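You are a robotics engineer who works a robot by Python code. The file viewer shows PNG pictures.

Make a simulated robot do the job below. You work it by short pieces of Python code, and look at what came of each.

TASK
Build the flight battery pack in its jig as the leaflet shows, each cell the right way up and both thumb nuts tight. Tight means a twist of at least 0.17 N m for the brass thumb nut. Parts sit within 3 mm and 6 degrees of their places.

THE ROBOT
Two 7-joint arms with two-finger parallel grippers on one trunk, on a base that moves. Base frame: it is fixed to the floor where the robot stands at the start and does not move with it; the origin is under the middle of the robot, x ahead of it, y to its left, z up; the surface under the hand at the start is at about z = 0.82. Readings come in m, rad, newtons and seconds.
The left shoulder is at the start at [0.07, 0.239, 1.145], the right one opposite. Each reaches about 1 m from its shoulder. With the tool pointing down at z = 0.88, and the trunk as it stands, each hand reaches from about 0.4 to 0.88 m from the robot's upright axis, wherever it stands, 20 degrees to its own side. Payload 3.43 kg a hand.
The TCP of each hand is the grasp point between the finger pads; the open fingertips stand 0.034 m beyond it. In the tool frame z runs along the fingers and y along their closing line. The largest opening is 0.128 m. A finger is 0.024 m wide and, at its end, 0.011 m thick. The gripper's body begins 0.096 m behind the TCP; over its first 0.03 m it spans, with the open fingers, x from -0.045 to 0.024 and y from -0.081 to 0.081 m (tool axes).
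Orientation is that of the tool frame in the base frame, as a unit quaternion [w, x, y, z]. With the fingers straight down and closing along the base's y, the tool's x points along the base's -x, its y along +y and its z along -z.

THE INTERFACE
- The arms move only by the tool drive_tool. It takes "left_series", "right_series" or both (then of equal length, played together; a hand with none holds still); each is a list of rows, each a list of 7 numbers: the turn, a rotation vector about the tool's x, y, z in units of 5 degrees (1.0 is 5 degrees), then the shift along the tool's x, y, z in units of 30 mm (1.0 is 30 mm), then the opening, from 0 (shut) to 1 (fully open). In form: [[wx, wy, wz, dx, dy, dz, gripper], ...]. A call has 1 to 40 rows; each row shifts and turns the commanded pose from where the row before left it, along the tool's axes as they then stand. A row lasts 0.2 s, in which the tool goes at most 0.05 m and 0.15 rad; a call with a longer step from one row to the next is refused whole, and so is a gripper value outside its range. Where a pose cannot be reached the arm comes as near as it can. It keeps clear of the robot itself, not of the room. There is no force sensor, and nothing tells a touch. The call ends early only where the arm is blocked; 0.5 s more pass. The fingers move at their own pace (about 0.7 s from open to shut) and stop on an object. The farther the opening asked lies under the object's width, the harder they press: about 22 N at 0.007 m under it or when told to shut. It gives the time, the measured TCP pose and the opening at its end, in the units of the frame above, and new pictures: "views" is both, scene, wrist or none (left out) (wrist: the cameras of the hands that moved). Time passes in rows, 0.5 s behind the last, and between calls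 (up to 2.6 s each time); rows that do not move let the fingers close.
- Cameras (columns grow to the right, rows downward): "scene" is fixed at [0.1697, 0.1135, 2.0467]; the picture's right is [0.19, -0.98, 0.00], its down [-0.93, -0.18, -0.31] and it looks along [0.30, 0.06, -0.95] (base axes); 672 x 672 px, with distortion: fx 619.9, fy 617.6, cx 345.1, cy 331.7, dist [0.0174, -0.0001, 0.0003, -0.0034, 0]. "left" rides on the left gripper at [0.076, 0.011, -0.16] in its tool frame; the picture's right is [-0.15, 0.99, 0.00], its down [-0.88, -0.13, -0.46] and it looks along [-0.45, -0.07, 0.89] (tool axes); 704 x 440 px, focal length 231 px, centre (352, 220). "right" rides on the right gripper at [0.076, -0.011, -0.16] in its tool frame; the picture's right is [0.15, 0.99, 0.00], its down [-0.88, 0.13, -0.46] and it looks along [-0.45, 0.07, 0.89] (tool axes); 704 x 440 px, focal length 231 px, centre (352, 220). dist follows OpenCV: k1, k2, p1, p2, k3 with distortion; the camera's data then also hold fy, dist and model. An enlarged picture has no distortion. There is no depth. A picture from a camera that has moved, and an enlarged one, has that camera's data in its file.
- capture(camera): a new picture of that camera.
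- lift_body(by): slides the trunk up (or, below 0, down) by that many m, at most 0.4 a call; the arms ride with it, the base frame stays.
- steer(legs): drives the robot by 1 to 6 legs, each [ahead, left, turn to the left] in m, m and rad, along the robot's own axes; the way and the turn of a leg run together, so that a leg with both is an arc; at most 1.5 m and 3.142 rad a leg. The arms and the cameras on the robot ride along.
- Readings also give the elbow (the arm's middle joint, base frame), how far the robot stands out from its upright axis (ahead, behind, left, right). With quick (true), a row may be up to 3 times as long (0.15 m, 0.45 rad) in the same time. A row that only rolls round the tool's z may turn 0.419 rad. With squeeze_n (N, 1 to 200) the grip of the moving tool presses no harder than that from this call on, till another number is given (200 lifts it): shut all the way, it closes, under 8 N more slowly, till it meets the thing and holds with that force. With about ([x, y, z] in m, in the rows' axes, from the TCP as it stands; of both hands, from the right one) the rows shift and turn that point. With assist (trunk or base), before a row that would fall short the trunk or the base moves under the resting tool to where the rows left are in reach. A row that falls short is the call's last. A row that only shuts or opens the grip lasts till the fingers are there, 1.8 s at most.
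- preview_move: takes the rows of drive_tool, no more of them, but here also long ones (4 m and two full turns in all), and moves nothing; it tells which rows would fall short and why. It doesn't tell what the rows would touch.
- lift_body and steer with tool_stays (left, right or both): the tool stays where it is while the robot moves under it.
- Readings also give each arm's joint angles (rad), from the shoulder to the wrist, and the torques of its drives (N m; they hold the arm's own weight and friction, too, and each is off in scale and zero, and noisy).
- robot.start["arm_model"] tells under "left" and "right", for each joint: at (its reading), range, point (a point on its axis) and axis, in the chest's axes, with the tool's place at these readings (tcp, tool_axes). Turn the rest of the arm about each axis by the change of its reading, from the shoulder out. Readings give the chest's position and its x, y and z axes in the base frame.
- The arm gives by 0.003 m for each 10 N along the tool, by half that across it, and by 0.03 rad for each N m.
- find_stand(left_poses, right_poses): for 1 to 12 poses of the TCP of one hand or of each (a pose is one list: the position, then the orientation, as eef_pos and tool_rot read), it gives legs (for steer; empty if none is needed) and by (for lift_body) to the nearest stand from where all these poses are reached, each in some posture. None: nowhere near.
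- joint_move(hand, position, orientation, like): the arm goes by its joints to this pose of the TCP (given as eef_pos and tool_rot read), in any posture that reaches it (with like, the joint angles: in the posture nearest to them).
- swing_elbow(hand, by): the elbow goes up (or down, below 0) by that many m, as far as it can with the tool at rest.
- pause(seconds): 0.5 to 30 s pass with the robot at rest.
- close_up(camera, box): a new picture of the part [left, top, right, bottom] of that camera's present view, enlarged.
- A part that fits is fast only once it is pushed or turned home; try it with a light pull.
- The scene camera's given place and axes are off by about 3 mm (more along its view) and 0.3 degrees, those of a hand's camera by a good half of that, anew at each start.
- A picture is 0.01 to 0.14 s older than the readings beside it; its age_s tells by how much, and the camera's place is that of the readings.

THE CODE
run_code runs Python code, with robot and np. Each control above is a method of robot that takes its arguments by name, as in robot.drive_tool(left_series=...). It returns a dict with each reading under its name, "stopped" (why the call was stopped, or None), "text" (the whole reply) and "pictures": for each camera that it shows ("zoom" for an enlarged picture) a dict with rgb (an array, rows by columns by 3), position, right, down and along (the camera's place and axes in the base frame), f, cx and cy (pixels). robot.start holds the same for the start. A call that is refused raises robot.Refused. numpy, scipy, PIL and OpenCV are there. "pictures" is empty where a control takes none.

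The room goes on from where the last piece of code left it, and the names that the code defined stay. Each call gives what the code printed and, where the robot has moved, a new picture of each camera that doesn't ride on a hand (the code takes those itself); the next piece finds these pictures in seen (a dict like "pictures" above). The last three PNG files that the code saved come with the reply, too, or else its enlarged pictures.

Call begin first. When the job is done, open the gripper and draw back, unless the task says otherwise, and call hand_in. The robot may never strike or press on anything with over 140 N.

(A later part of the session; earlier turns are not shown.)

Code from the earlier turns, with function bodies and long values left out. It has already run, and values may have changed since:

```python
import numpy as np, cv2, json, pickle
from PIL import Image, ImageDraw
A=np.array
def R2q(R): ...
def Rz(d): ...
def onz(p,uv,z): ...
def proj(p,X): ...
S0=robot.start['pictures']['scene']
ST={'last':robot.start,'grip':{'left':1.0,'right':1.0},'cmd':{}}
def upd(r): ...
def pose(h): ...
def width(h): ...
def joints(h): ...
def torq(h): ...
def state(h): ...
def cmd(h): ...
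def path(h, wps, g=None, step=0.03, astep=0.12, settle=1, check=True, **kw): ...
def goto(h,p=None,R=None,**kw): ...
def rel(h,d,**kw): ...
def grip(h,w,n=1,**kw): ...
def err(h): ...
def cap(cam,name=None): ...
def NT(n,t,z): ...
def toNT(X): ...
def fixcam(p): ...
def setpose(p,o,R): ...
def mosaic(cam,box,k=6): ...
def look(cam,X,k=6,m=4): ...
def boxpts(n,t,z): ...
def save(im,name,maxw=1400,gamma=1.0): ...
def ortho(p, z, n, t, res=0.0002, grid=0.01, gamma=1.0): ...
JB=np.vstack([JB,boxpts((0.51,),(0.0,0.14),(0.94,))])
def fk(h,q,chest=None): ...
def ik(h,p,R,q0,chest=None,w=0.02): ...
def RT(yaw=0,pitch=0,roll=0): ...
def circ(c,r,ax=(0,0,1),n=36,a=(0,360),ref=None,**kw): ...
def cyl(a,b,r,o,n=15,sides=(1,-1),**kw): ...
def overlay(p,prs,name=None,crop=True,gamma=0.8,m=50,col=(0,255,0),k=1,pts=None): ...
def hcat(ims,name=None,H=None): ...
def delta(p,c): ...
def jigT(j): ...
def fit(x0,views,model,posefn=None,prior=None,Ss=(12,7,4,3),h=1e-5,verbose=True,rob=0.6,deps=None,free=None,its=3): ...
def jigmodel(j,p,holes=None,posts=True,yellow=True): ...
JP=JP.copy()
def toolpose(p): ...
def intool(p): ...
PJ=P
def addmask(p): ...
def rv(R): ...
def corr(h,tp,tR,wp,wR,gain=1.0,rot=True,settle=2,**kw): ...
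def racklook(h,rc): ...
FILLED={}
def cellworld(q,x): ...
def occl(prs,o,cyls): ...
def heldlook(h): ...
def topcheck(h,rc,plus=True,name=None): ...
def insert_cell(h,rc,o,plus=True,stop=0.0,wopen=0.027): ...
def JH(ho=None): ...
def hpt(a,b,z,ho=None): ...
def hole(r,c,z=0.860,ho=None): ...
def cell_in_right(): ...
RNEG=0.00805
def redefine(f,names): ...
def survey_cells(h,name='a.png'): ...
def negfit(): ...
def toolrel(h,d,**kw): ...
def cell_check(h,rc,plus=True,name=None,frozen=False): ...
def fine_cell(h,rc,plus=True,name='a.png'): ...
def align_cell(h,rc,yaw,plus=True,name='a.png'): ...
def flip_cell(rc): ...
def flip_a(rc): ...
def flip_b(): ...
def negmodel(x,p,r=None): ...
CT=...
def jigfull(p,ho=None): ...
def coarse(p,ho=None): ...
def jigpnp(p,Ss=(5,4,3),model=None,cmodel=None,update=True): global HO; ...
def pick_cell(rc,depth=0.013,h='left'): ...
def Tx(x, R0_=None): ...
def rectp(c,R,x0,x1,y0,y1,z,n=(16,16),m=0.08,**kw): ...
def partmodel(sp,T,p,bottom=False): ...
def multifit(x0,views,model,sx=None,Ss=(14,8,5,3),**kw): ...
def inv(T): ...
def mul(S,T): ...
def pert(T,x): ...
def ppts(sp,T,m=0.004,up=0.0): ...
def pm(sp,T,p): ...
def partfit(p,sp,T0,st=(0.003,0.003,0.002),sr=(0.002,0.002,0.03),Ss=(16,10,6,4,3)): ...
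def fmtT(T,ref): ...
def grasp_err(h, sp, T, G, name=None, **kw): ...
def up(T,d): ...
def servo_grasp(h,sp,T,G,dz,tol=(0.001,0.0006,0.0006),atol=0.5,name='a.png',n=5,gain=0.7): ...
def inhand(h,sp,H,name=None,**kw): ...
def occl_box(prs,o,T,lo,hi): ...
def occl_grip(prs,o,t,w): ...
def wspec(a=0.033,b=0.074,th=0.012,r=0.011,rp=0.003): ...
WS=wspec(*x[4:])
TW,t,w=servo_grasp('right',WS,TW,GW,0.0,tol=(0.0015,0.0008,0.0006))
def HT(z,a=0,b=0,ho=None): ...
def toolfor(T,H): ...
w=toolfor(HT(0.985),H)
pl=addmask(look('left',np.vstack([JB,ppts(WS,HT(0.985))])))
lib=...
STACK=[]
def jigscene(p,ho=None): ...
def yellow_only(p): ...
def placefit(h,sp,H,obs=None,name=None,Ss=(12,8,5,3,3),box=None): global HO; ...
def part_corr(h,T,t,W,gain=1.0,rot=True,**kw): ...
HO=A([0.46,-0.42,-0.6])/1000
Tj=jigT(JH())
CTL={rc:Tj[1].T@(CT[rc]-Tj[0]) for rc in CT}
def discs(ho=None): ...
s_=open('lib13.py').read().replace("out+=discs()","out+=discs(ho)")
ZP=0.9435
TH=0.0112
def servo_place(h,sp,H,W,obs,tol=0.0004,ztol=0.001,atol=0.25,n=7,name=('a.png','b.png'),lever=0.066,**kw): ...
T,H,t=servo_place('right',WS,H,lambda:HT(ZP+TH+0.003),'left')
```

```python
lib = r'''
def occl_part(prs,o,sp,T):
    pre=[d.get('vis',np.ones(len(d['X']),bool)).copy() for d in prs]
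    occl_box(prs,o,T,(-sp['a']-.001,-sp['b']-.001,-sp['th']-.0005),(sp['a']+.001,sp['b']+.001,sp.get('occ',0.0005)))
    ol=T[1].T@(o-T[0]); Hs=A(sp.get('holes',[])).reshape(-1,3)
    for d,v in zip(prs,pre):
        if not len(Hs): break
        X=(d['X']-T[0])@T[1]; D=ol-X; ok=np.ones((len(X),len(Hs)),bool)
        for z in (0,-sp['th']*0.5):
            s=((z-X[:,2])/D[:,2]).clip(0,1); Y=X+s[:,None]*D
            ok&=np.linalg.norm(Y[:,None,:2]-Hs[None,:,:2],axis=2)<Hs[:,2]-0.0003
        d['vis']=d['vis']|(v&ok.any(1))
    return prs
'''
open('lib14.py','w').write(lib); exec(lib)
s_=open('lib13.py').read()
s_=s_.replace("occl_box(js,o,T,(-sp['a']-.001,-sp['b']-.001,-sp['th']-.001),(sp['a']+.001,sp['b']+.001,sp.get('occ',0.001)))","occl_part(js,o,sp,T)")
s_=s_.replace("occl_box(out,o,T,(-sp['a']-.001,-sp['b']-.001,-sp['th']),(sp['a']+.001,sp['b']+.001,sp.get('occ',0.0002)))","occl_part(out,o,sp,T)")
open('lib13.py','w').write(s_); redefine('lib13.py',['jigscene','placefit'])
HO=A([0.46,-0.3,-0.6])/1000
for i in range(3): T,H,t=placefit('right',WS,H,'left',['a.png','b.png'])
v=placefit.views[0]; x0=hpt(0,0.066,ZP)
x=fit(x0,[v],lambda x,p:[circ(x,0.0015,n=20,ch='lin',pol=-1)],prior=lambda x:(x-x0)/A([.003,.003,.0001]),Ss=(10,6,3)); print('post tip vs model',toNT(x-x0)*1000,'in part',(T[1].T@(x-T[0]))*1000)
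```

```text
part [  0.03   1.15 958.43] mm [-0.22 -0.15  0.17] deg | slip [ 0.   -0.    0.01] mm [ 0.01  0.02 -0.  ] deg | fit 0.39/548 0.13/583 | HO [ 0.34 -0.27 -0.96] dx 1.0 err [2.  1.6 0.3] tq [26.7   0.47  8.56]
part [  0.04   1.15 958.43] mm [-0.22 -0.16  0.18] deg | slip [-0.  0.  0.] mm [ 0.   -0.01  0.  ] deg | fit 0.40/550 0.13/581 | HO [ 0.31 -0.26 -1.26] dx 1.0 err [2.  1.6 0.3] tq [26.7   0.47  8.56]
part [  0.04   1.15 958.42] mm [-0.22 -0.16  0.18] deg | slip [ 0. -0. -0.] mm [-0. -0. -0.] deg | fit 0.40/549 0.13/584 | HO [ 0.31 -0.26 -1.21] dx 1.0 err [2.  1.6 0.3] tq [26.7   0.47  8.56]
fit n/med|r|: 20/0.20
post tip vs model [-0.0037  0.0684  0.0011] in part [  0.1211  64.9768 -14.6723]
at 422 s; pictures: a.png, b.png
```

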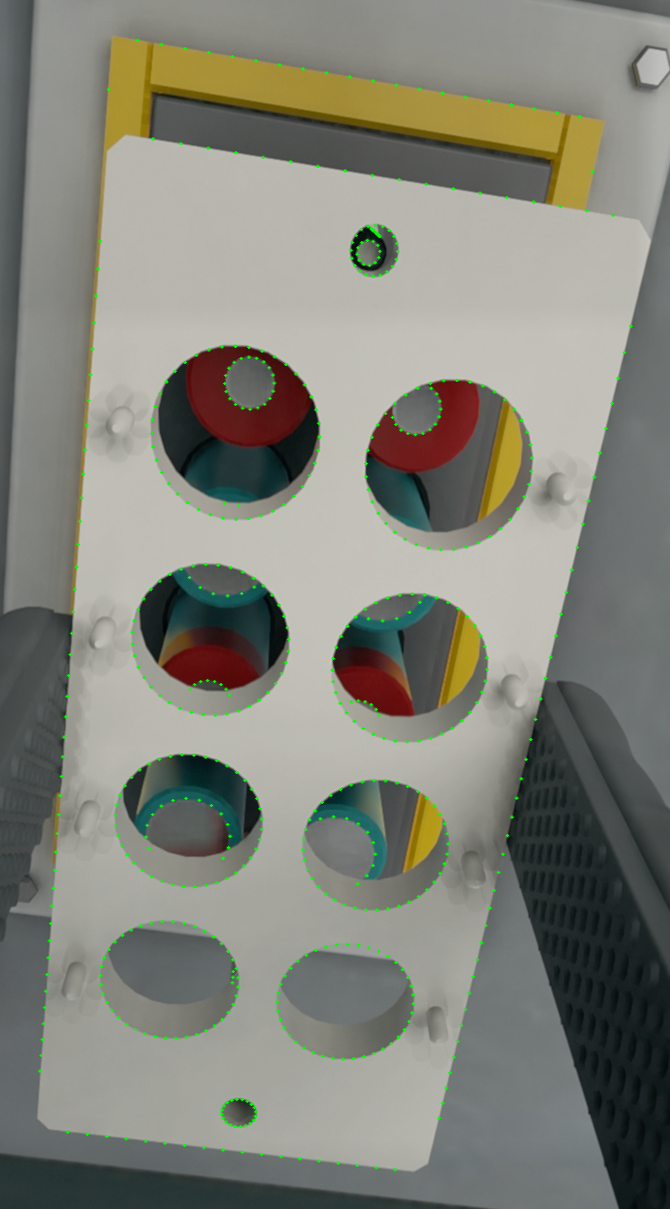

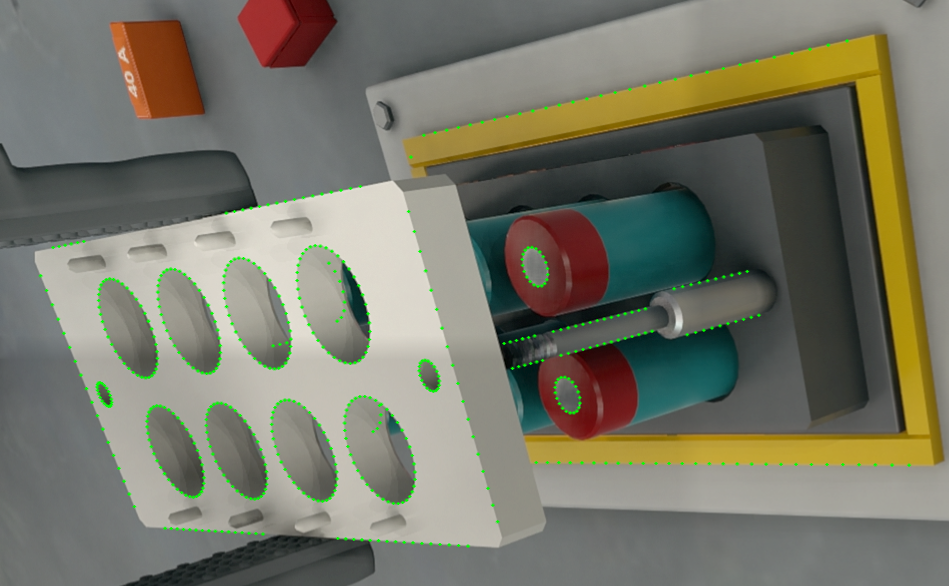

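```python
T,H,t=servo_place('right',WS,H,lambda:HT(ZP+TH+0.0025),'left',tol=0.0006,ztol=0.0015,n=5)
H0=H
def descend(h,sp,H,obs,dzs,gain=0.4,maxslip=0.0007,maxlag=0.003,**kw):
    T,H,t=placefit(h,sp,H,obs,**kw); z=T[0][2]; Hs=H
    for dz in dzs:
        W=HT(0,*kw.get('at',(0,0))); e=(W[0]-T[0])*gain; e[2]=-dz; z-=dz
        rel(h,e,step=0.003,settle=2); T,H,t=placefit(h,sp,H,obs,**kw)
        sl=np.abs(H[0]-Hs[0]).max(); an=np.abs(rv(Hs[1].T@H[1])).max(); lag=T[0][2]-z
        print('   lag %.1f slip %.2f mm %.2f deg'%(lag*1000,sl*1000,an))
        if sl>maxslip or an>1.0 or lag>maxlag: print('HALT'); break
    return T,H,t
T,H,t=descend('right',WS,H,'left',[0.004,0.004,0.006,0.01],name=['a.png','b.png'])
```

```text
part [  0.04   1.15 958.43] mm [-0.22 -0.16  0.18] deg | slip [0. 0. 0.] mm [-0. -0. -0.] deg | fit 0.41/549 0.14/582 | HO [ 0.31 -0.26 -1.22] dx 1.0 err [2.  1.6 0.3] tq [26.7   0.47  8.56]
   ends [-0.14  1.1   0.97] [0.28 1.1  1.48]
part [  0.11   0.13 958.35] mm [0.33 0.37 0.21] deg | slip [-0.   -0.   -0.02] mm [-0.04 -0.04 -0.  ] deg | fit 0.40/538 0.13/586 | HO [ 0.28 -0.34 -1.81] dx 1.2 err [2.7 0.2 1.4] tq [27.43  0.84  8.63]
   ends [-0.2   0.19  1.53] [0.27 0.19 0.77]
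part [  0.12   0.13 958.37] mm [0.33 0.37 0.22] deg | slip [ 0.   -0.   -0.01] mm [-0.   -0.01 -0.  ] deg | fit 0.39/538 0.13/585 | HO [ 0.26 -0.35 -2.1 ] dx 1.2 err [2.7 0.2 1.4] tq [27.43  0.84  8.63]
part [  0.25   0.38 954.65] mm [0.31 0.28 0.21] deg | slip [0.   0.01 0.03] mm [0.04 0.08 0.  ] deg | fit 0.42/533 0.12/573 | HO [ 0.27 -0.33 -1.61] dx 1.1 err [1.8 1.8 1.7] tq [27.41  0.69  8.21]
   lag 0.3 slip 0.03 mm 0.08 deg
part [  0.12   0.45 950.16] mm [0.27 0.32 0.2 ] deg | slip [ 0.01 -0.    0.01] mm [ 0.04 -0.02  0.01] deg | fit 0.42/534 0.13/584 | HO [ 0.26 -0.3  -2.15] dx 0.8 err [2.7 1.  0.4] tq [27.42  0.67  8.2 ]
   lag -0.2 slip 0.04 mm 0.08 deg
part [ -0.16  -0.55 943.99] mm [0.27 0.34 0.24] deg | slip [-0.  0. -0.] mm [-0.01  0.02 -0.  ] deg | fit 0.40/545 0.12/558 | HO [ 0.2  -0.27 -2.59] dx 1.0 err [0.7 0.7 1.1] tq [27.31  0.9   8.35]
   lag -0.4 slip 0.04 mm 0.08 deg
part [ -0.44  -0.24 934.79] mm [0.32 0.23 0.07] deg | slip [ 0.01 -0.   -0.02] mm [-0.04 -0.04  0.01] deg | fit 0.38/575 0.12/558 | HO [ 0.19 -0.28 -1.55] dx 1.4 err [ 2.1 -0.4  1.2] tq [27.02  0.45  7.63]
   lag 0.4 slip 0.01 mm 0.04 deg
at 427 s; pictures: scene, a.png, b.png
```

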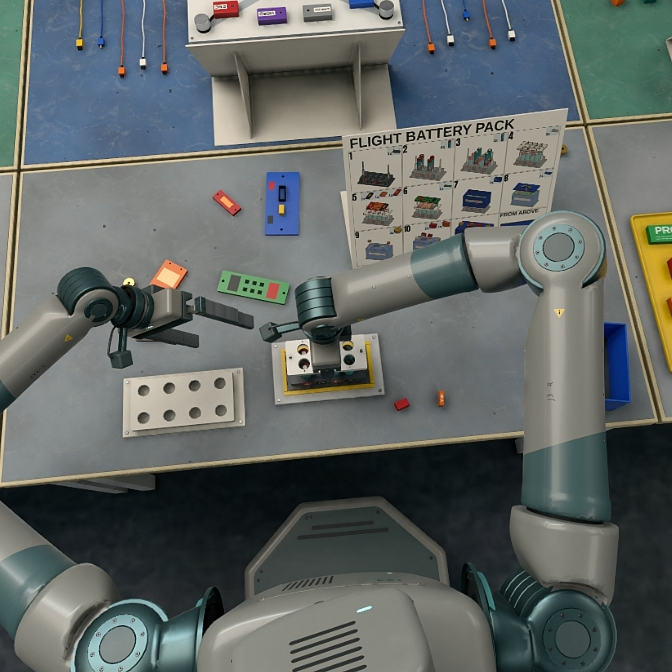

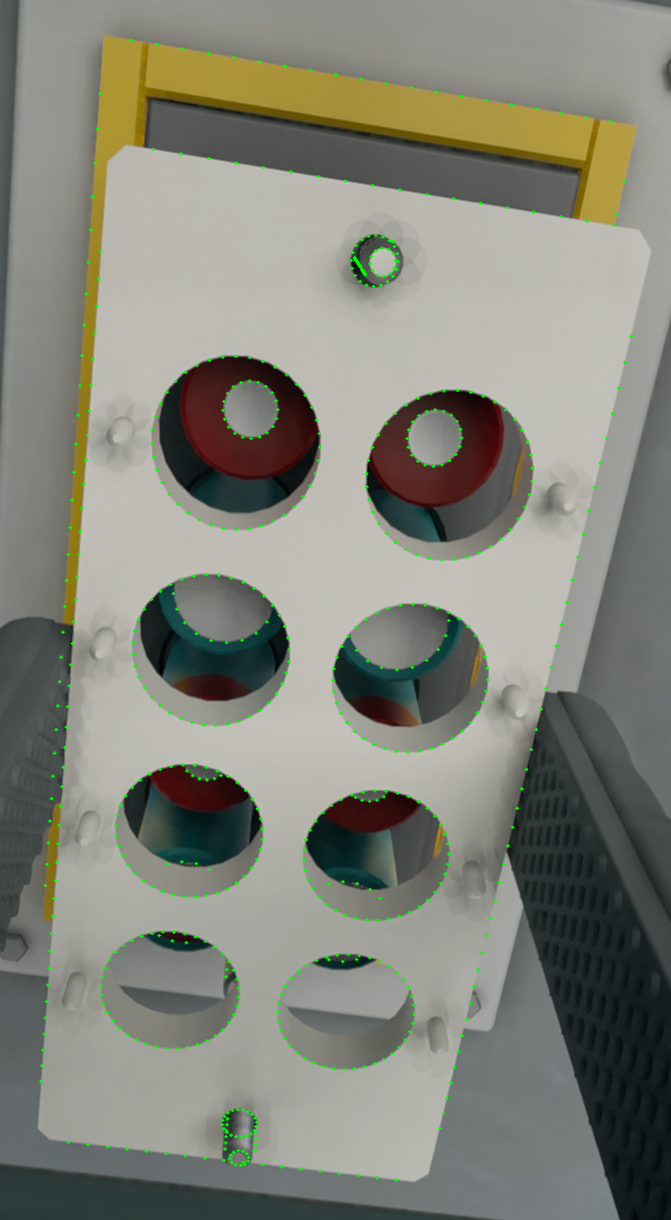

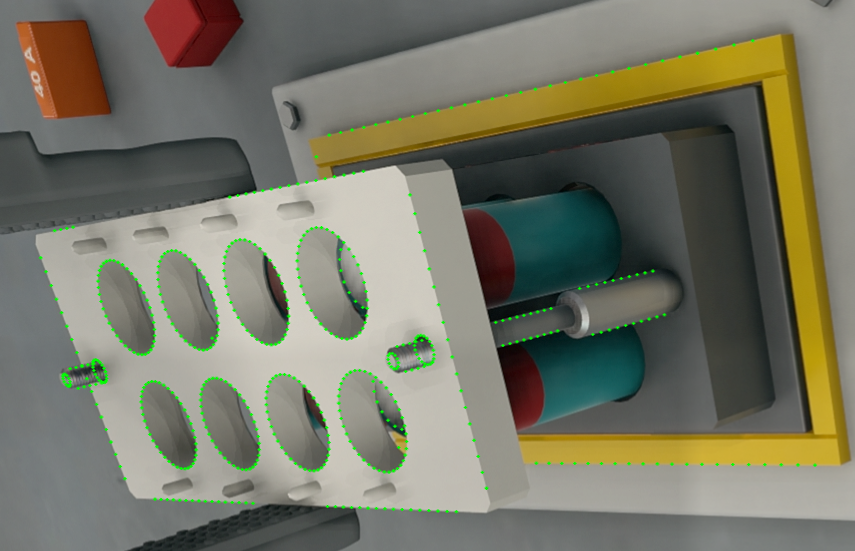

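```python
T,H,t=descend('right',WS,H,'left',[0.012,0.005,0.003,0.003,0.003,0.002,0.002],name=['a.png','b.png'])
```

```text
part [ -0.45  -0.25 934.78] mm [0.33 0.22 0.07] deg | slip [-0.  0.  0.] mm [ 0. -0.  0.] deg | fit 0.38/575 0.13/559 | HO [ 0.2  -0.27 -1.4 ] dx 1.4 err [ 2.1 -0.4  1.2] tq [27.02  0.45  7.63]
part [ -0.27   0.04 922.11] mm [0.28 0.33 0.24] deg | slip [-0.01 -0.   -0.03] mm [ 0.  0. -0.] deg | fit 0.36/605 0.14/568 | HO [ 0.19 -0.2  -2.62] dx 1.0 err [ 1.6 -0.   0.6] tq [27.43 -0.13  8.24]
   lag -0.7 slip 0.03 mm 0.00 deg
part [ -0.18  -0.44 917.64] mm [0.35 0.31 0.23] deg | slip [0.01 0.   0.02] mm [ 0.02  0.01 -0.  ] deg | fit 0.36/630 0.13/575 | HO [ 0.18 -0.26 -2.89] dx 0.8 err [ 1.9 -0.4  1.3] tq [27.04  0.93  7.46]
   lag -0.1 slip 0.01 mm 0.02 deg
part [ -0.12  -0.34 914.45] mm [0.29 0.32 0.22] deg | slip [-0.01  0.01  0.03] mm [ 0.01  0.01 -0.  ] deg | fit 0.36/642 0.14/626 | HO [ 0.14 -0.27 -2.14] dx 0.9 err [ 2.  -0.6  1.4] tq [27.55  0.38  8.14]
   lag -0.3 slip 0.02 mm 0.03 deg
part [  0.05  -0.3  911.33] mm [0.28 0.37 0.11] deg | slip [-0.    0.   -0.01] mm [ 0.01 -0.   -0.  ] deg | fit 0.32/655 0.16/658 | HO [ 0.25 -0.25 -1.79] dx 1.0 err [ 1.4 -1.3  0.7] tq [27.69  0.51  7.59]
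   lag -0.4 slip 0.01 mm 0.04 deg
part [ -0.02   0.35 907.51] mm [0.31 0.36 0.18] deg | slip [-0.    0.01 -0.01] mm [0.05 0.02 0.  ] deg | fit 0.31/667 0.15/725 | HO [ 0.25 -0.27 -1.61] dx 0.6 err [2.1 1.3 0.2] tq [27.7   1.08  8.83]
   lag -1.3 slip 0.01 mm 0.09 deg
part [ -0.11   0.58 906.02] mm [0.01 0.35 0.11] deg | slip [-0.    0.    0.03] mm [-0.05 -0.02 -0.01] deg | fit 0.35/666 0.21/725 | HO [ 0.28 -0.31 -1.61] dx 0.7 err [ 1.3  1.5 -0.9] tq [27.55 -0.01  8.9 ]
   lag -0.8 slip 0.02 mm 0.04 deg
part [  0.     0.59 905.96] mm [-0.04  0.4   0.03] deg | slip [-0.01 -0.   -0.01] mm [-0.02 -0.   -0.  ] deg | fit 0.34/667 0.20/726 | HO [ 0.32 -0.3  -1.62] dx 0.7 err [1.5 1.8 1. ] tq [26.11  0.45  7.66]
   lag 1.2 slip 0.02 mm 0.03 deg
at 434 s; pictures: scene, a.png, b.png
```

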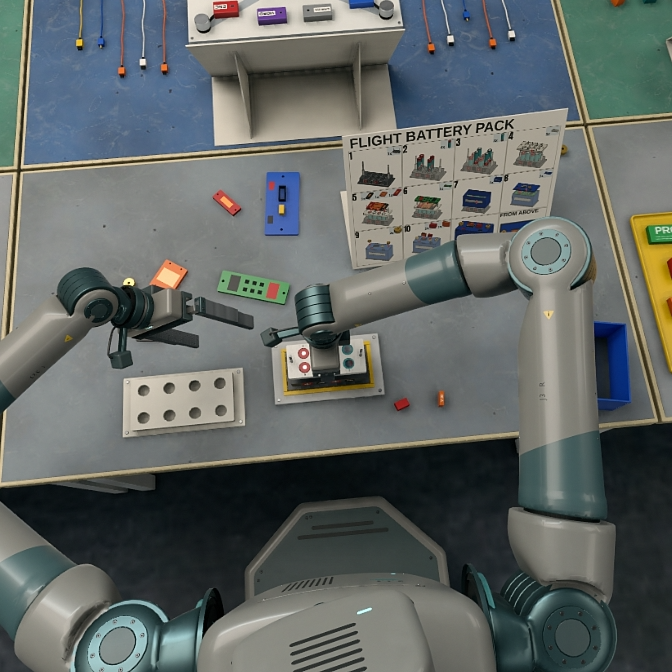

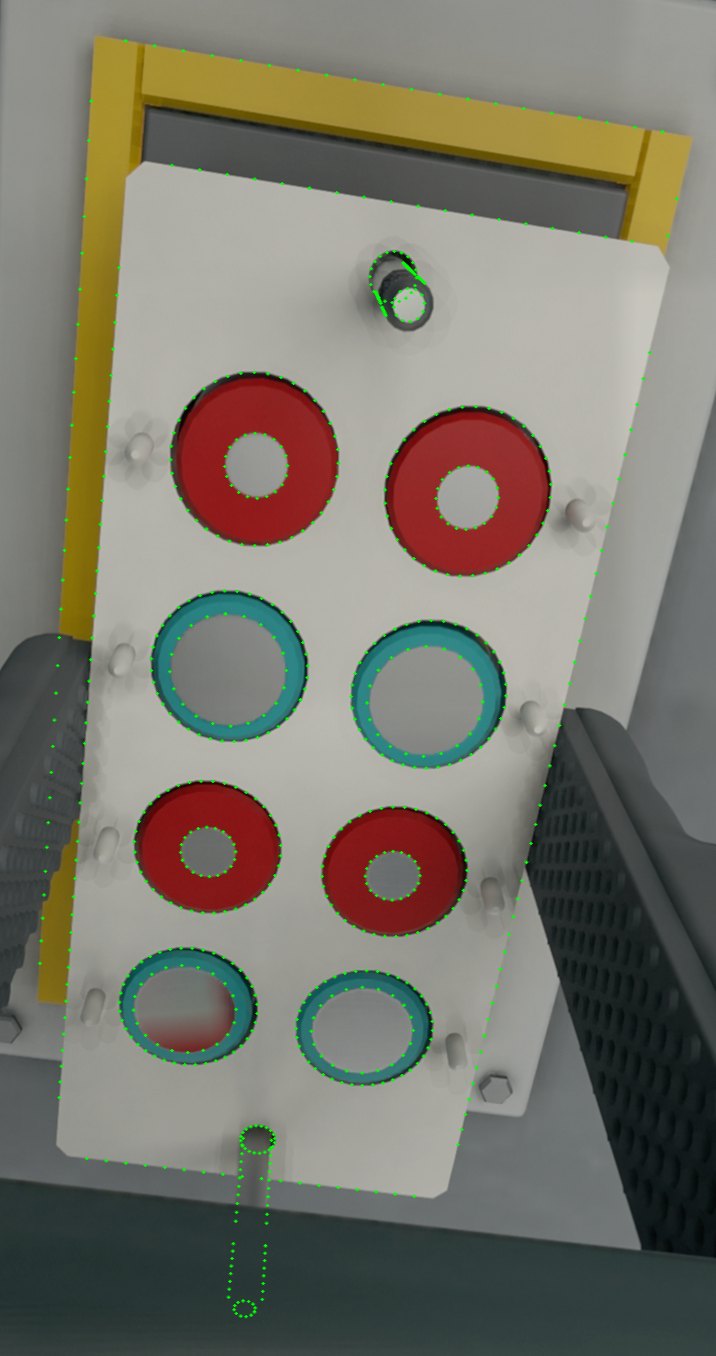

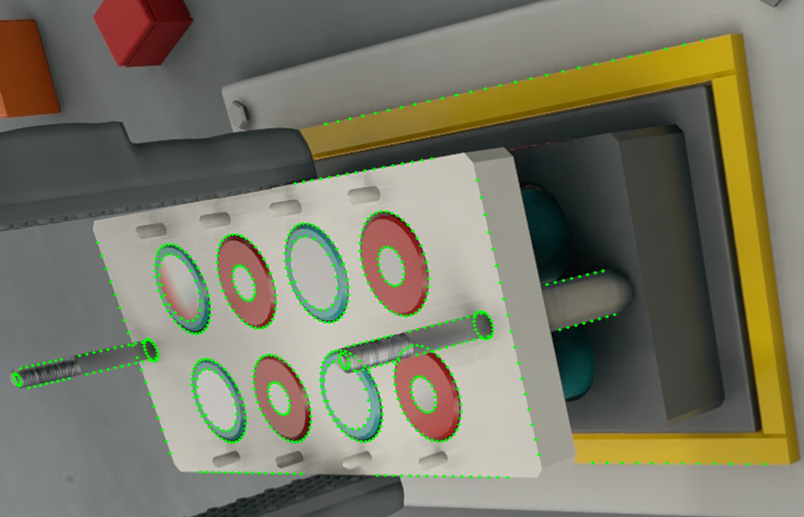

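```python
v=placefit.views[1]
def mb(x,p):
    sp=dict(WS,th=x[0],holes=[]); return partmodel(sp,T,p,True)[4:]
for th0 in (0.011,0.014):
    x=fit([th0],[v],mb,Ss=(6,4,3)); print(x)
def ms(x,p):
    out=[]
    for s in (1,-1):
        c=NT(JP[0],JP[1]+s*JP[6],x[0]); out.append(circ(c,x[1],n=30,ch='lin'))
    return out
Pn=[q for q in PJ]
x=fit([0.8918,0.004],Pn,ms,Ss=(4,3,2)); print(x)
a=overlay(PJ[4],ms(x,PJ[4])[:1],k=4,m=20); b=overlay(PJ[7],ms(x,PJ[7])[:1],k=4,m=20); hcat([a,b],'a.png')
rel('right',[0,0,-0.002]); T,H,t=placefit('right',WS,H,'left')
```

```text
fit n/med|r|: 18/0.09
[0.0115]
fit n/med|r|: 2/0.11
[0.0149]
fit n/med|r|: 46/0.18 48/0.19 51/0.19 43/0.31 46/0.16 53/0.21 45/0.27 26/0.12 50/0.29 49/0.20 47/0.18 46/0.44 47/0.29 48/0.23 45/0.33 50/0.28
[0.8935 0.004 ]
part [  0.01   0.57 905.94] mm [-0.04  0.34  0.03] deg | slip [-0.    0.01  0.01] mm [-0.04 -0.01  0.  ] deg | fit 0.35/668 0.20/727 | HO [ 0.31 -0.28 -1.13] dx 0.7 err [1.4 1.7 3. ] tq [24.04  0.81  5.44]
at 435 s; pictures: scene, a.png
```

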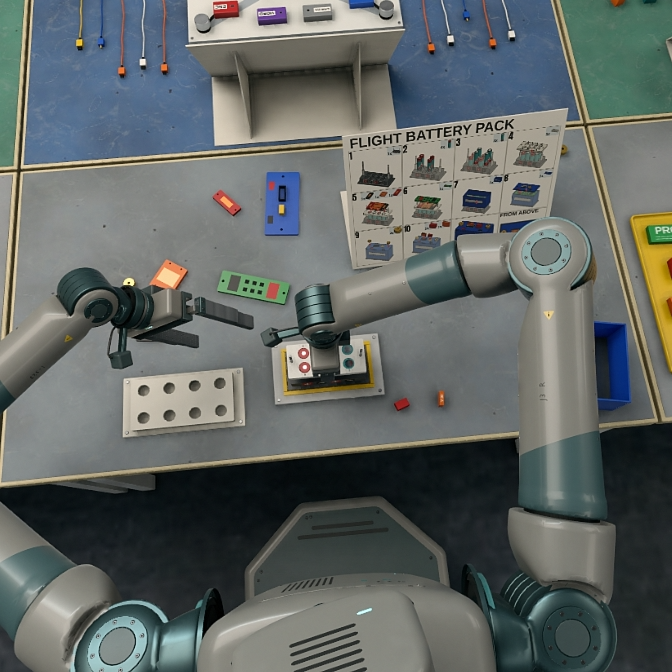

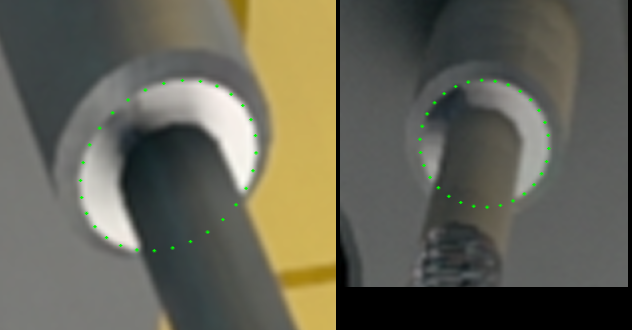

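```python
rel('right',[0,0,0.003],step=0.002); grip('right',0.082,n=2); rel('right',[0,0,0.05],step=0.012,settle=0); rel('right',[0,0,0.05],settle=2)
WS['th']=0.012
pa=addmask(look('right',JB)); pb=addmask(look('left',JB))
goto('right',NT(0.50,0.05,1.03),RT(0),settle=2); grip('right',0.128); pc=addmask(look('right',JB))
def scene_fit(views,sp,T0,Ss=(12,8,5,3,3),st=(0.002,0.002,0.002),sr=(0.01,0.01,0.02),name=None,keep=True):
    global HO
    N=len(views); h0=HO.copy()
    def model(x,p):
        T=pert(T0,x[:6]); js=jigscene(p,x[6:9]); occl_part(js,p['position'],sp,T); return js+pm(sp,T,p)
    def pr(x): return np.concatenate([x[:3]/A(st),x[3:6]/A(sr),(x[6:9]-h0)/A([0.00015,0.00015,0.002])]+[np.r_[x[9+6*i:12+6*i]/0.0008,x[12+6*i:15+6*i]/0.0007] for i in range(N)])*0.5
    x=fit(np.r_[np.zeros(6),h0,np.zeros(6*N)],views,model,lambda x,i:delta(views[i],x[9+6*i:15+6*i]),pr,Ss=Ss)
    HO=x[6:9].copy(); T=pert(T0,x[:6]); print('part',fmtT(T,HT(0)),'HO',HO*1000)
    if name:
        for v,nm in zip(fit.views,name):
            prs=model(x,v); prs=[dict(X=d['X'][d.get('vis',np.ones(len(d['X']),bool))]) for d in prs]; overlay(v,[d for d in prs if len(d['X'])],nm,m=40)
    scene_fit.views=fit.views
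    return T
TWp=scene_fit([pa,pb,pc],WS,HT(0.906)); VP=scene_fit.views
def pins(x,p,T=None):
    c,R=TWp if T is None else T; out=[]
    for s in (1,-1):
        for k in range(4):
            a=c+R@A([s*x[0],(1.5-k)*0.028,0]); out+=cyl(a+R[:,2]*0.0012,a+R[:,2]*0.0045,x[1],p['position'],n=5,ch='lin',thr=0.7)
    return out
x=fit([0.0285,0.0015],VP,pins,Ss=(5,3,2)); print(x)
overlay(VP[1],pins(x,VP[1]),'a.png',k=2); overlay(VP[2],pins(x,VP[2]),'b.png',k=2);
```

```text
fit n/med|r|: 797/0.17 766/0.19 745/0.18
part [  0.19   0.4  905.92] mm [ 0.    0.04 -0.06] deg HO [ 0.3026 -0.3643 -1.1638]
fit n/med|r|: 80/0.32 80/0.12 80/0.21
[0.0285 0.0015]
at 443 s; pictures: scene, a.png, b.png
```

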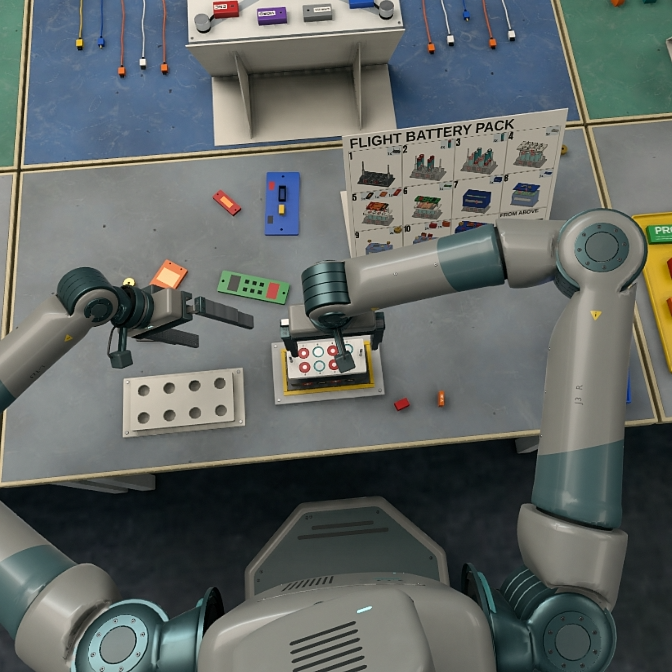

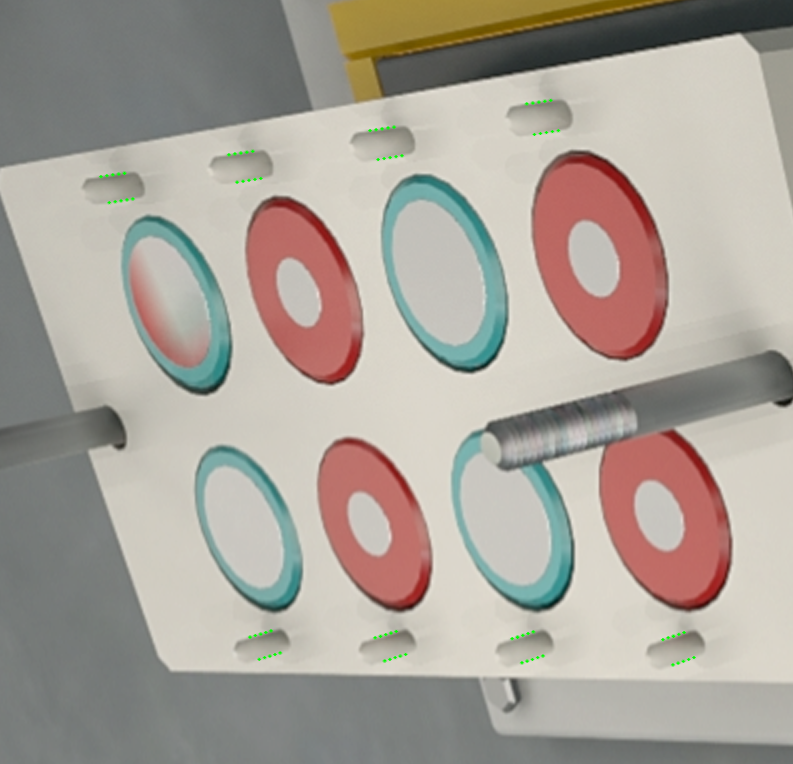

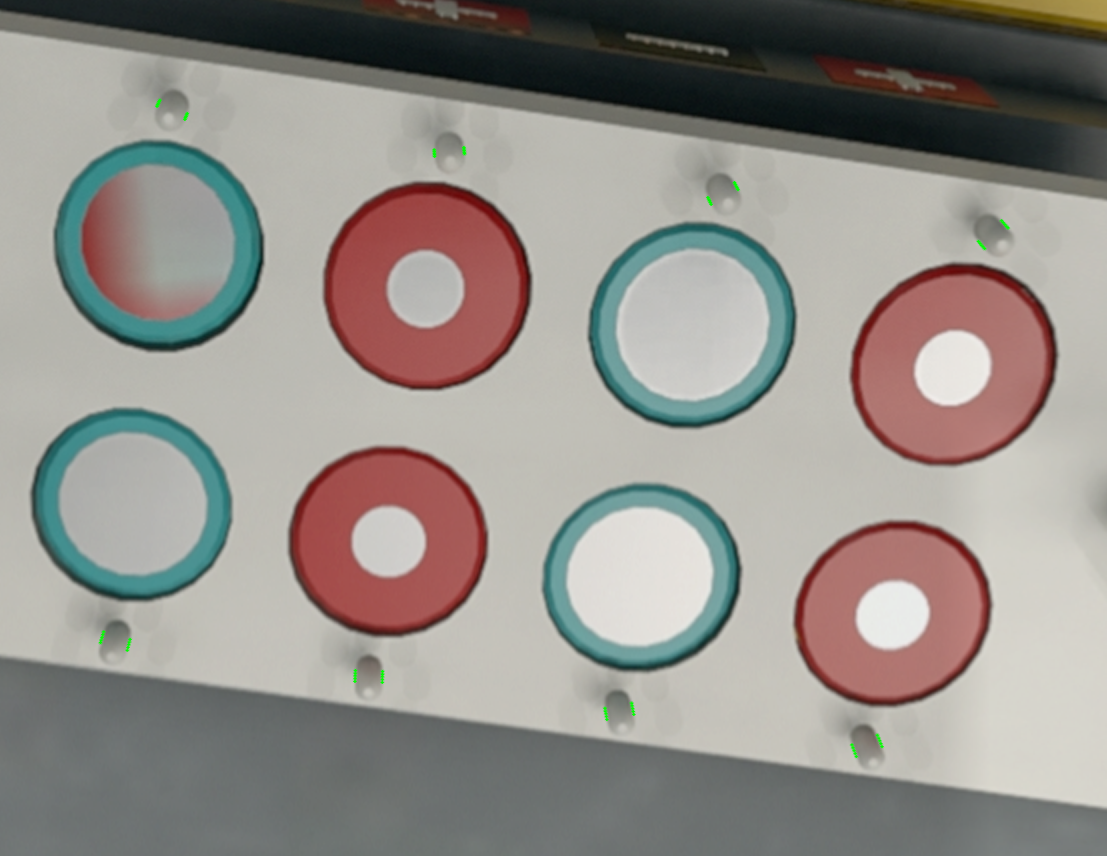

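```python
Tj=jigT(JH())
for rc in CTL:
    x0=Tj[0]+Tj[1]@CTL[rc]
    m=lambda x,p:[circ(x,0.00405,n=24,ch='red',pol=1,thr=4)] if FILLED[rc]=='+' else [circ(x,RNEG,n=30,ch='teal',pol=1,thr=2)]
    x=fit(x0,VP,m,Ss=(7,4,3),verbose=False); CTL[rc]=Tj[1].T@(x-Tj[0]); print(rc,np.round(CTL[rc]*1000,2))
WSp=dict(WS,ho=HO.copy()); STACK.append((WSp,TWp))
goto('right',NT(0.50,-0.25,1.08),RT(0))
goto('left',NT(0.52,0.36,1.03),RT(0)); goto('left',NT(0.47,0.36,1.03),RT(0,25,0),settle=2); state('left')
p=fixcam(cap('left')); Image.fromarray(p['rgb']).resize((1408,880),Image.BICUBIC).save('a.png')
pr_=fixcam(cap('right')); Image.fromarray(pr_['rgb']).resize((1408,880),Image.BICUBIC).save('b.png')
for h,n,t in [('left',0.915,0.255),('left',0.90,0.136),('right',0.977,-0.512)]:
    print(robot.find_stand(**{h+'_poses':[list(map(float,NT(n,t,0.855)))+R2q(RT(0)),list(map(float,NT(n,t,1.0)))+R2q(RT(0))]})['text'])
```

```text
(1, 2) [ 13.78 -13.59 906.56]
(0, 2) [-13.83 -13.76 906.57]
(1, 0) [ 14.01  42.21 906.56]
(0, 0) [-13.69  42.2  906.57]
(1, 1) [ 13.79  14.02 906.52]
(1, 3) [ 13.7  -41.42 906.47]
(0, 1) [-14.1   14.32 906.53]
(0, 3) [-14.48 -41.7  906.52]
left p [0.3472 0.4768 1.025 ] ypr [16.71 25.1  -0.05] w 0.1278 q [ 1.47  0.92 -1.49  1.93 -1.25  1.81 -2.07]
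legs: [[0.3, 0.0, 0.0]]
by: 0.0
legs: [[0.225, -0.075, 0.0]]
by: -0.1
legs: [[0.375, -0.15, 0.0]]
by: 0.0
at 451 s; pictures: scene, a.png, b.png
```

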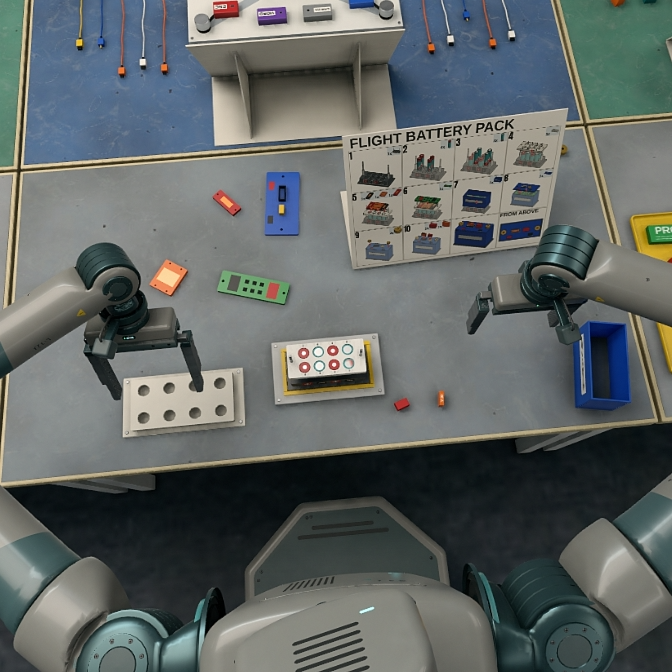

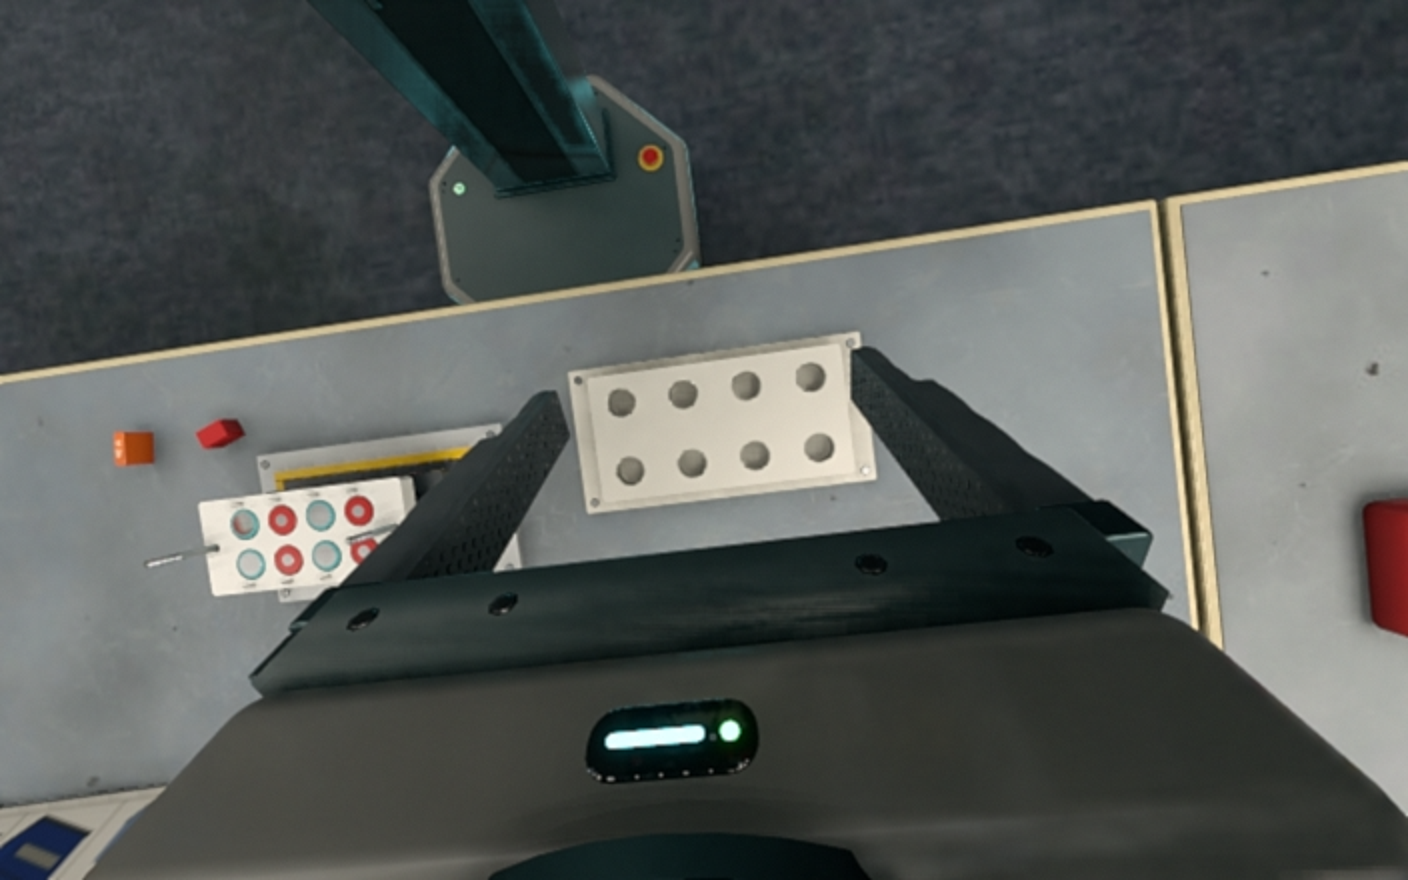

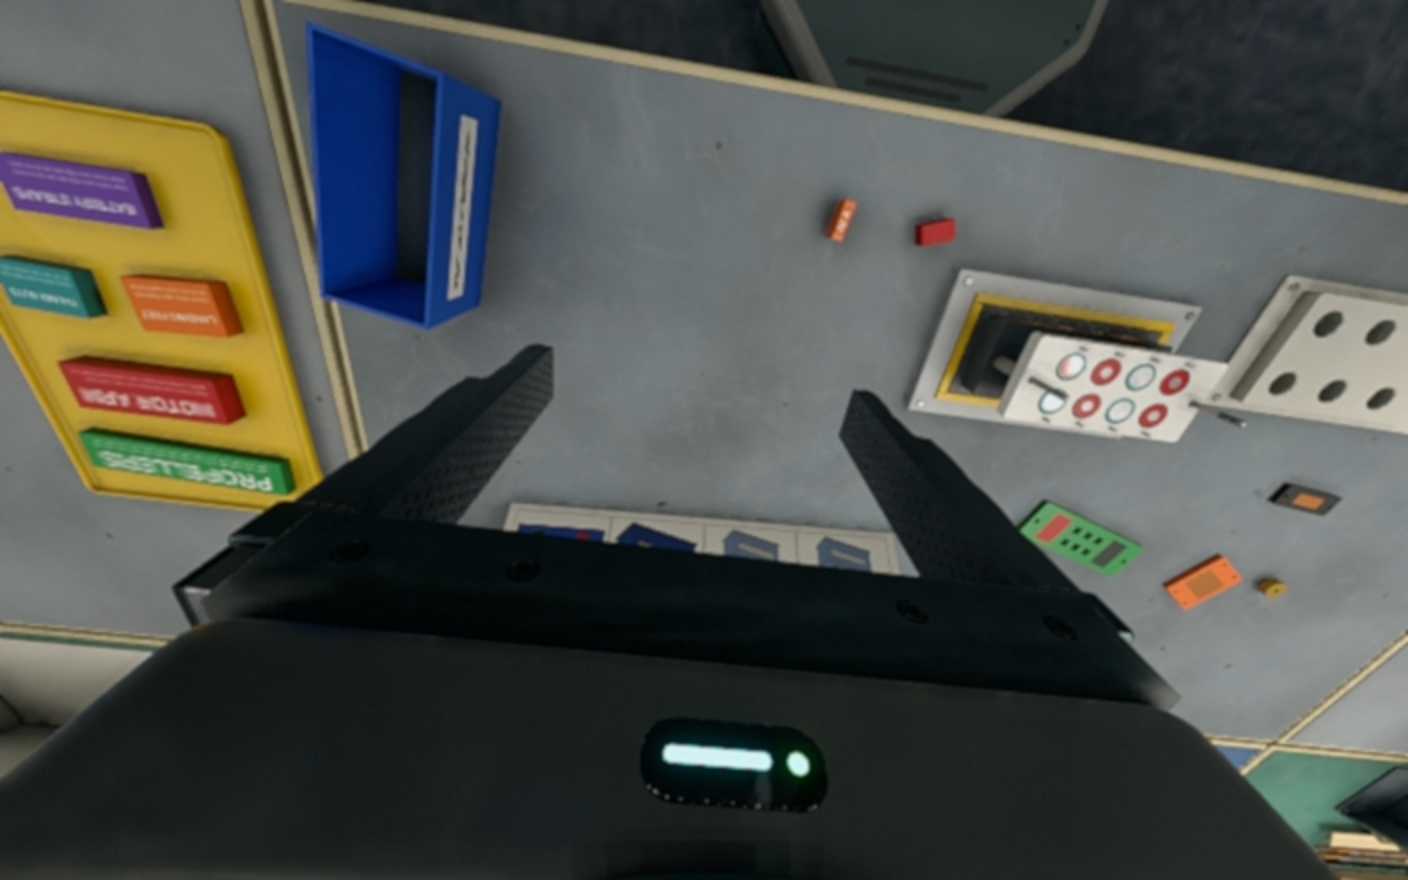

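```python
goto('left',NT(0.40,0.55,1.02),RT(0)); goto('left',NT(0.25,0.62,0.96),RT(0),settle=2); state('left'); print(toNT(ST['last']['left_elbow']))
p=fixcam(cap('left')); z=mosaic('left',[0,0,704,300],k=2)
im=(255*(z['rgb']/255.)**0.55).astype(np.uint8)
for n in (0.3,0.4,0.5,0.6,0.7):
    for t in np.arange(-0.7,0.81,0.1):
        u=proj(z,NT(n,t,0)); cv2.circle(im,(int(u[0]),int(u[1])),2,(255,255,0),-1)
        if n==0.3: cv2.putText(im,'%.1f'%t,(int(u[0]),int(u[1])-5),0,0.4,(255,255,0),1)
save(im,'a.png')
```

```text
left p [0.0614 0.6652 0.9543] ypr [16.55  0.    0.  ] w 0.1278 q [ 1.24  1.98 -1.6   2.36 -1.72  1.24 -2.74]
[-0.0574  0.7173  1.3018]
a.png scaled by 0.9943181818181818
at 455 s; pictures: scene, a.png
```

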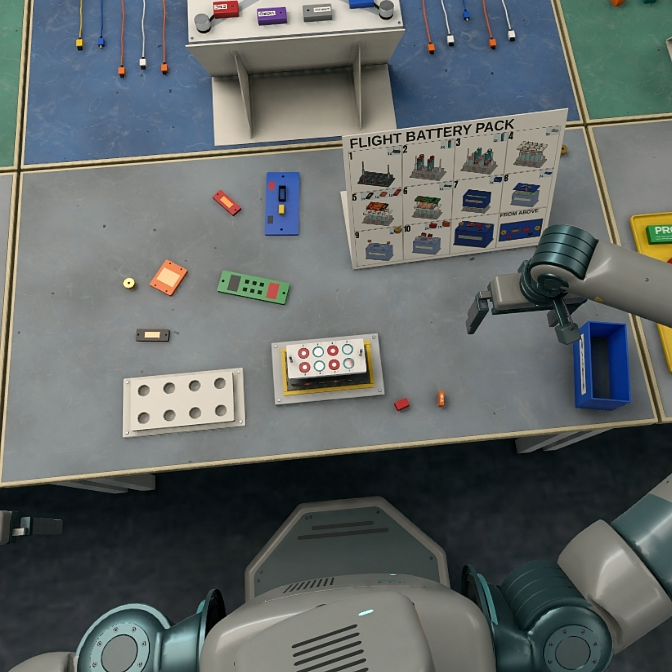

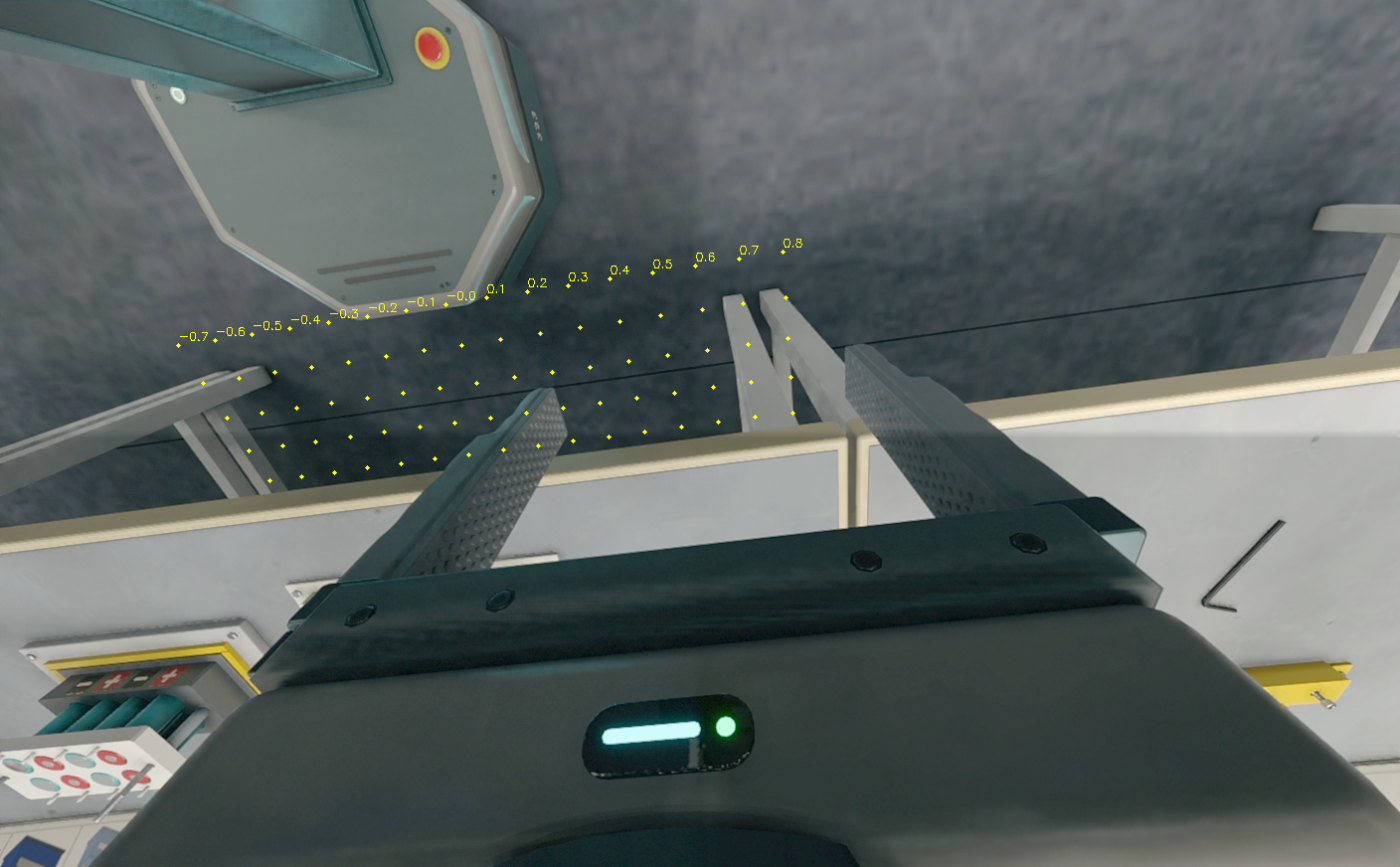

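```python
def retrim(h):
    p,R=cmd(h); ST['cmd'][h]=(pose(h)[0],R)
retrim('left'); retrim('right')
goto('left',NT(0.40,0.58,1.06),RT(0)); goto('left',NT(0.60,0.45,1.08),RT(0),settle=2)
goto('right',NT(0.56,-0.38,1.10),RT(0),settle=2)
ch=(A(ST['last']['chest position'])+NT(0.16,0,0),A(ST['last']['chest axes']).T)
for nm,h,p,R in [('red','left',NT(0.915,0.255,0.853),RT(0)),('lid','left',NT(0.9,0.136,0.853),RT(0)),('jig0','left',NT(0.508,0.03,0.935),RT(0)),('jig90','left',NT(0.508,0.068,0.935),RT(90)),('obs','right',NT(0.56,-0.13,1.0),RT(0,0,35))]:
    q,e,m=ik(h,p,R,joints(h),ch); print(nm,np.round(q,2),'%.4f %.2f'%(e,m),np.round(toNT(fk(h,q,ch)[2][3]),2))
r=upd(robot.steer(legs=[[0.16,0,0]],tool_stays='both')); print(r['stopped'],r['robot x, y, heading'],toNT(r['chest position'])); state('left'); state('right'); print(err('left'),err('right'))
```

```text
red [ 1.37  0.37 -1.69  1.   -1.63  1.31 -2.49] 0.0001 0.52 [0.64 0.43 1.18]
lid [ 1.37  0.18 -1.7   0.96 -1.64  1.32 -2.33] 0.0001 0.59 [0.65 0.35 1.18]
jig0 [ 1.55  0.11 -1.86  2.24 -1.77  1.36 -0.98] 0.0001 0.27 [0.66 0.32 1.25]
jig90 [ 1.55  0.21 -1.87  2.32 -1.8   1.36  0.58] 0.0002 0.19 [0.66 0.36 1.25]
obs [ 1.05  1.19 -1.2   2.39 -1.52  1.08 -2.05] 0.0002 0.12 [ 0.39 -0.56  1.18]
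None [0.1292, 0.1127, 0.285] [0.162  0.0681 1.2661]
left p [0.4455 0.6016 1.0813] ypr [16.55  0.02 -0.11] w 0.1278 q [ 1.42  1.28 -1.23  2.26 -1.48  1.75 -2.15]
right p [ 0.6453 -0.2028  1.0997] ypr [16.55 -0.23 -0.03] w 0.1281 q [ 2.04  1.46 -1.85  2.26 -1.42  1.68 -2.35]
(array([-0.4157, -1.4416,  1.3   ]), array([-0.1133, -0.0166, -0.0975])) (array([-0.0975,  0.8225, -0.3   ]), array([ 0.0332, -0.2267, -0.0975]))
at 464 s; pictures: scene
```

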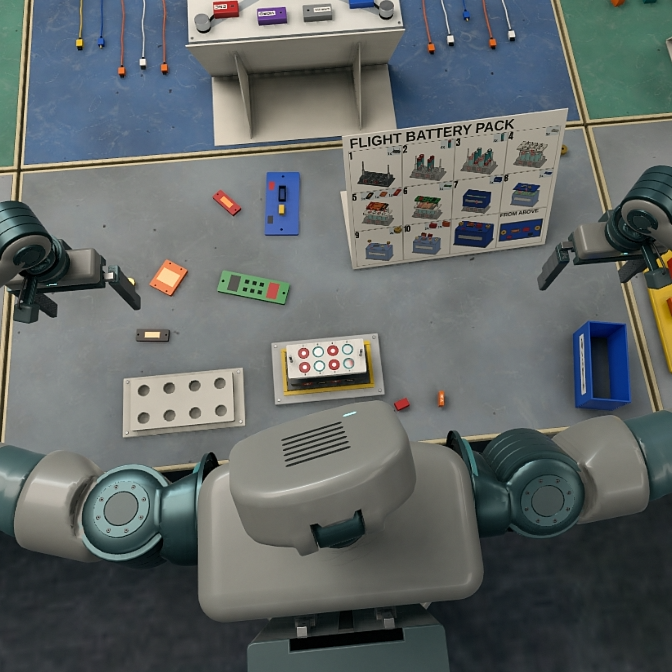

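```python
S0c=fixcam(dict(S0,cam='scene'))
LOC={k:toNT(onz(S0c,uv,0.828)) for k,uv in dict(lid=(283,203),red=(227,202),orange=(168,277),black=(153,335),green=(254,288),nut1=(129,283.5),nut2=(563,150),cap=(402,404),fuse=(441,399)).items()}
print(LOC)
SZ=dict(lid=0.085,red=0.04,orange=0.045,black=0.04,green=0.08,nut1=0.015)
VS={k:[] for k in SZ}
def lookat(h,k,zt=0.84):
    c=LOC[k]; s=SZ[k]; return addmask(look(h,boxpts((c[0]-s,c[0]+s),(c[1]-s,c[1]+s),(0.82,zt))))
for (n,t,z,yaw,ks) in [(0.66,0.42,0.95,0,['black']),(0.60,0.36,0.95,0,['black']),(0.66,0.50,0.95,0,['black','nut1']),(0.77,0.46,0.95,0,['nut1','orange']),(0.77,0.34,0.95,0,['orange','nut1']),(0.72,0.30,0.96,0,['orange','green']),(0.74,0.18,0.96,0,['green']),(0.80,0.22,0.98,0,['green']),(0.88,0.32,0.96,0,['red']),(0.92,0.22,0.97,0,['red','lid']),(0.90,0.14,0.98,0,['lid','red']),(0.85,0.16,0.99,0,['lid'])]:
    goto('left',NT(n,t,z),RT(yaw),settle=3)
    for k in ks: VS[k].append(lookat('left',k))
ims=[]
for k,i in [('red',1),('orange',1),('black',0)]:
    c=LOC[k]; s=0.05; ims.append(ortho(VS[k][i],0.828,(c[0]-s,c[0]+s),(c[1]-s,c[1]+s)))
hcat(ims,'a.png')
ims=[]
for k,i in [('green',1),('lid',1)]:
    c=LOC[k]; s=0.09; ims.append(ortho(VS[k][i],0.828,(c[0]-s,c[0]+s),(c[1]-s,c[1]+s),res=0.00025))
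hcat(ims,'b.png'); save(VS['lid'][2],'c.png')
```

```text
{'lid': array([0.8945, 0.1321, 0.828 ]), 'red': array([0.9085, 0.2549, 0.828 ]), 'orange': array([0.7405, 0.3858, 0.828 ]), 'black': array([0.6137, 0.4175, 0.828 ]), 'green': array([0.6982, 0.2063, 0.828 ]), 'nut1': array([0.7333, 0.4674, 0.828 ]), 'nut2': array([ 0.9692, -0.5116,  0.828 ]), 'cap': array([ 0.4212, -0.0741,  0.828 ]), 'fuse': array([ 0.4238, -0.1529,  0.828 ])}
at 483 s; pictures: scene, a.png, b.png, c.png
```

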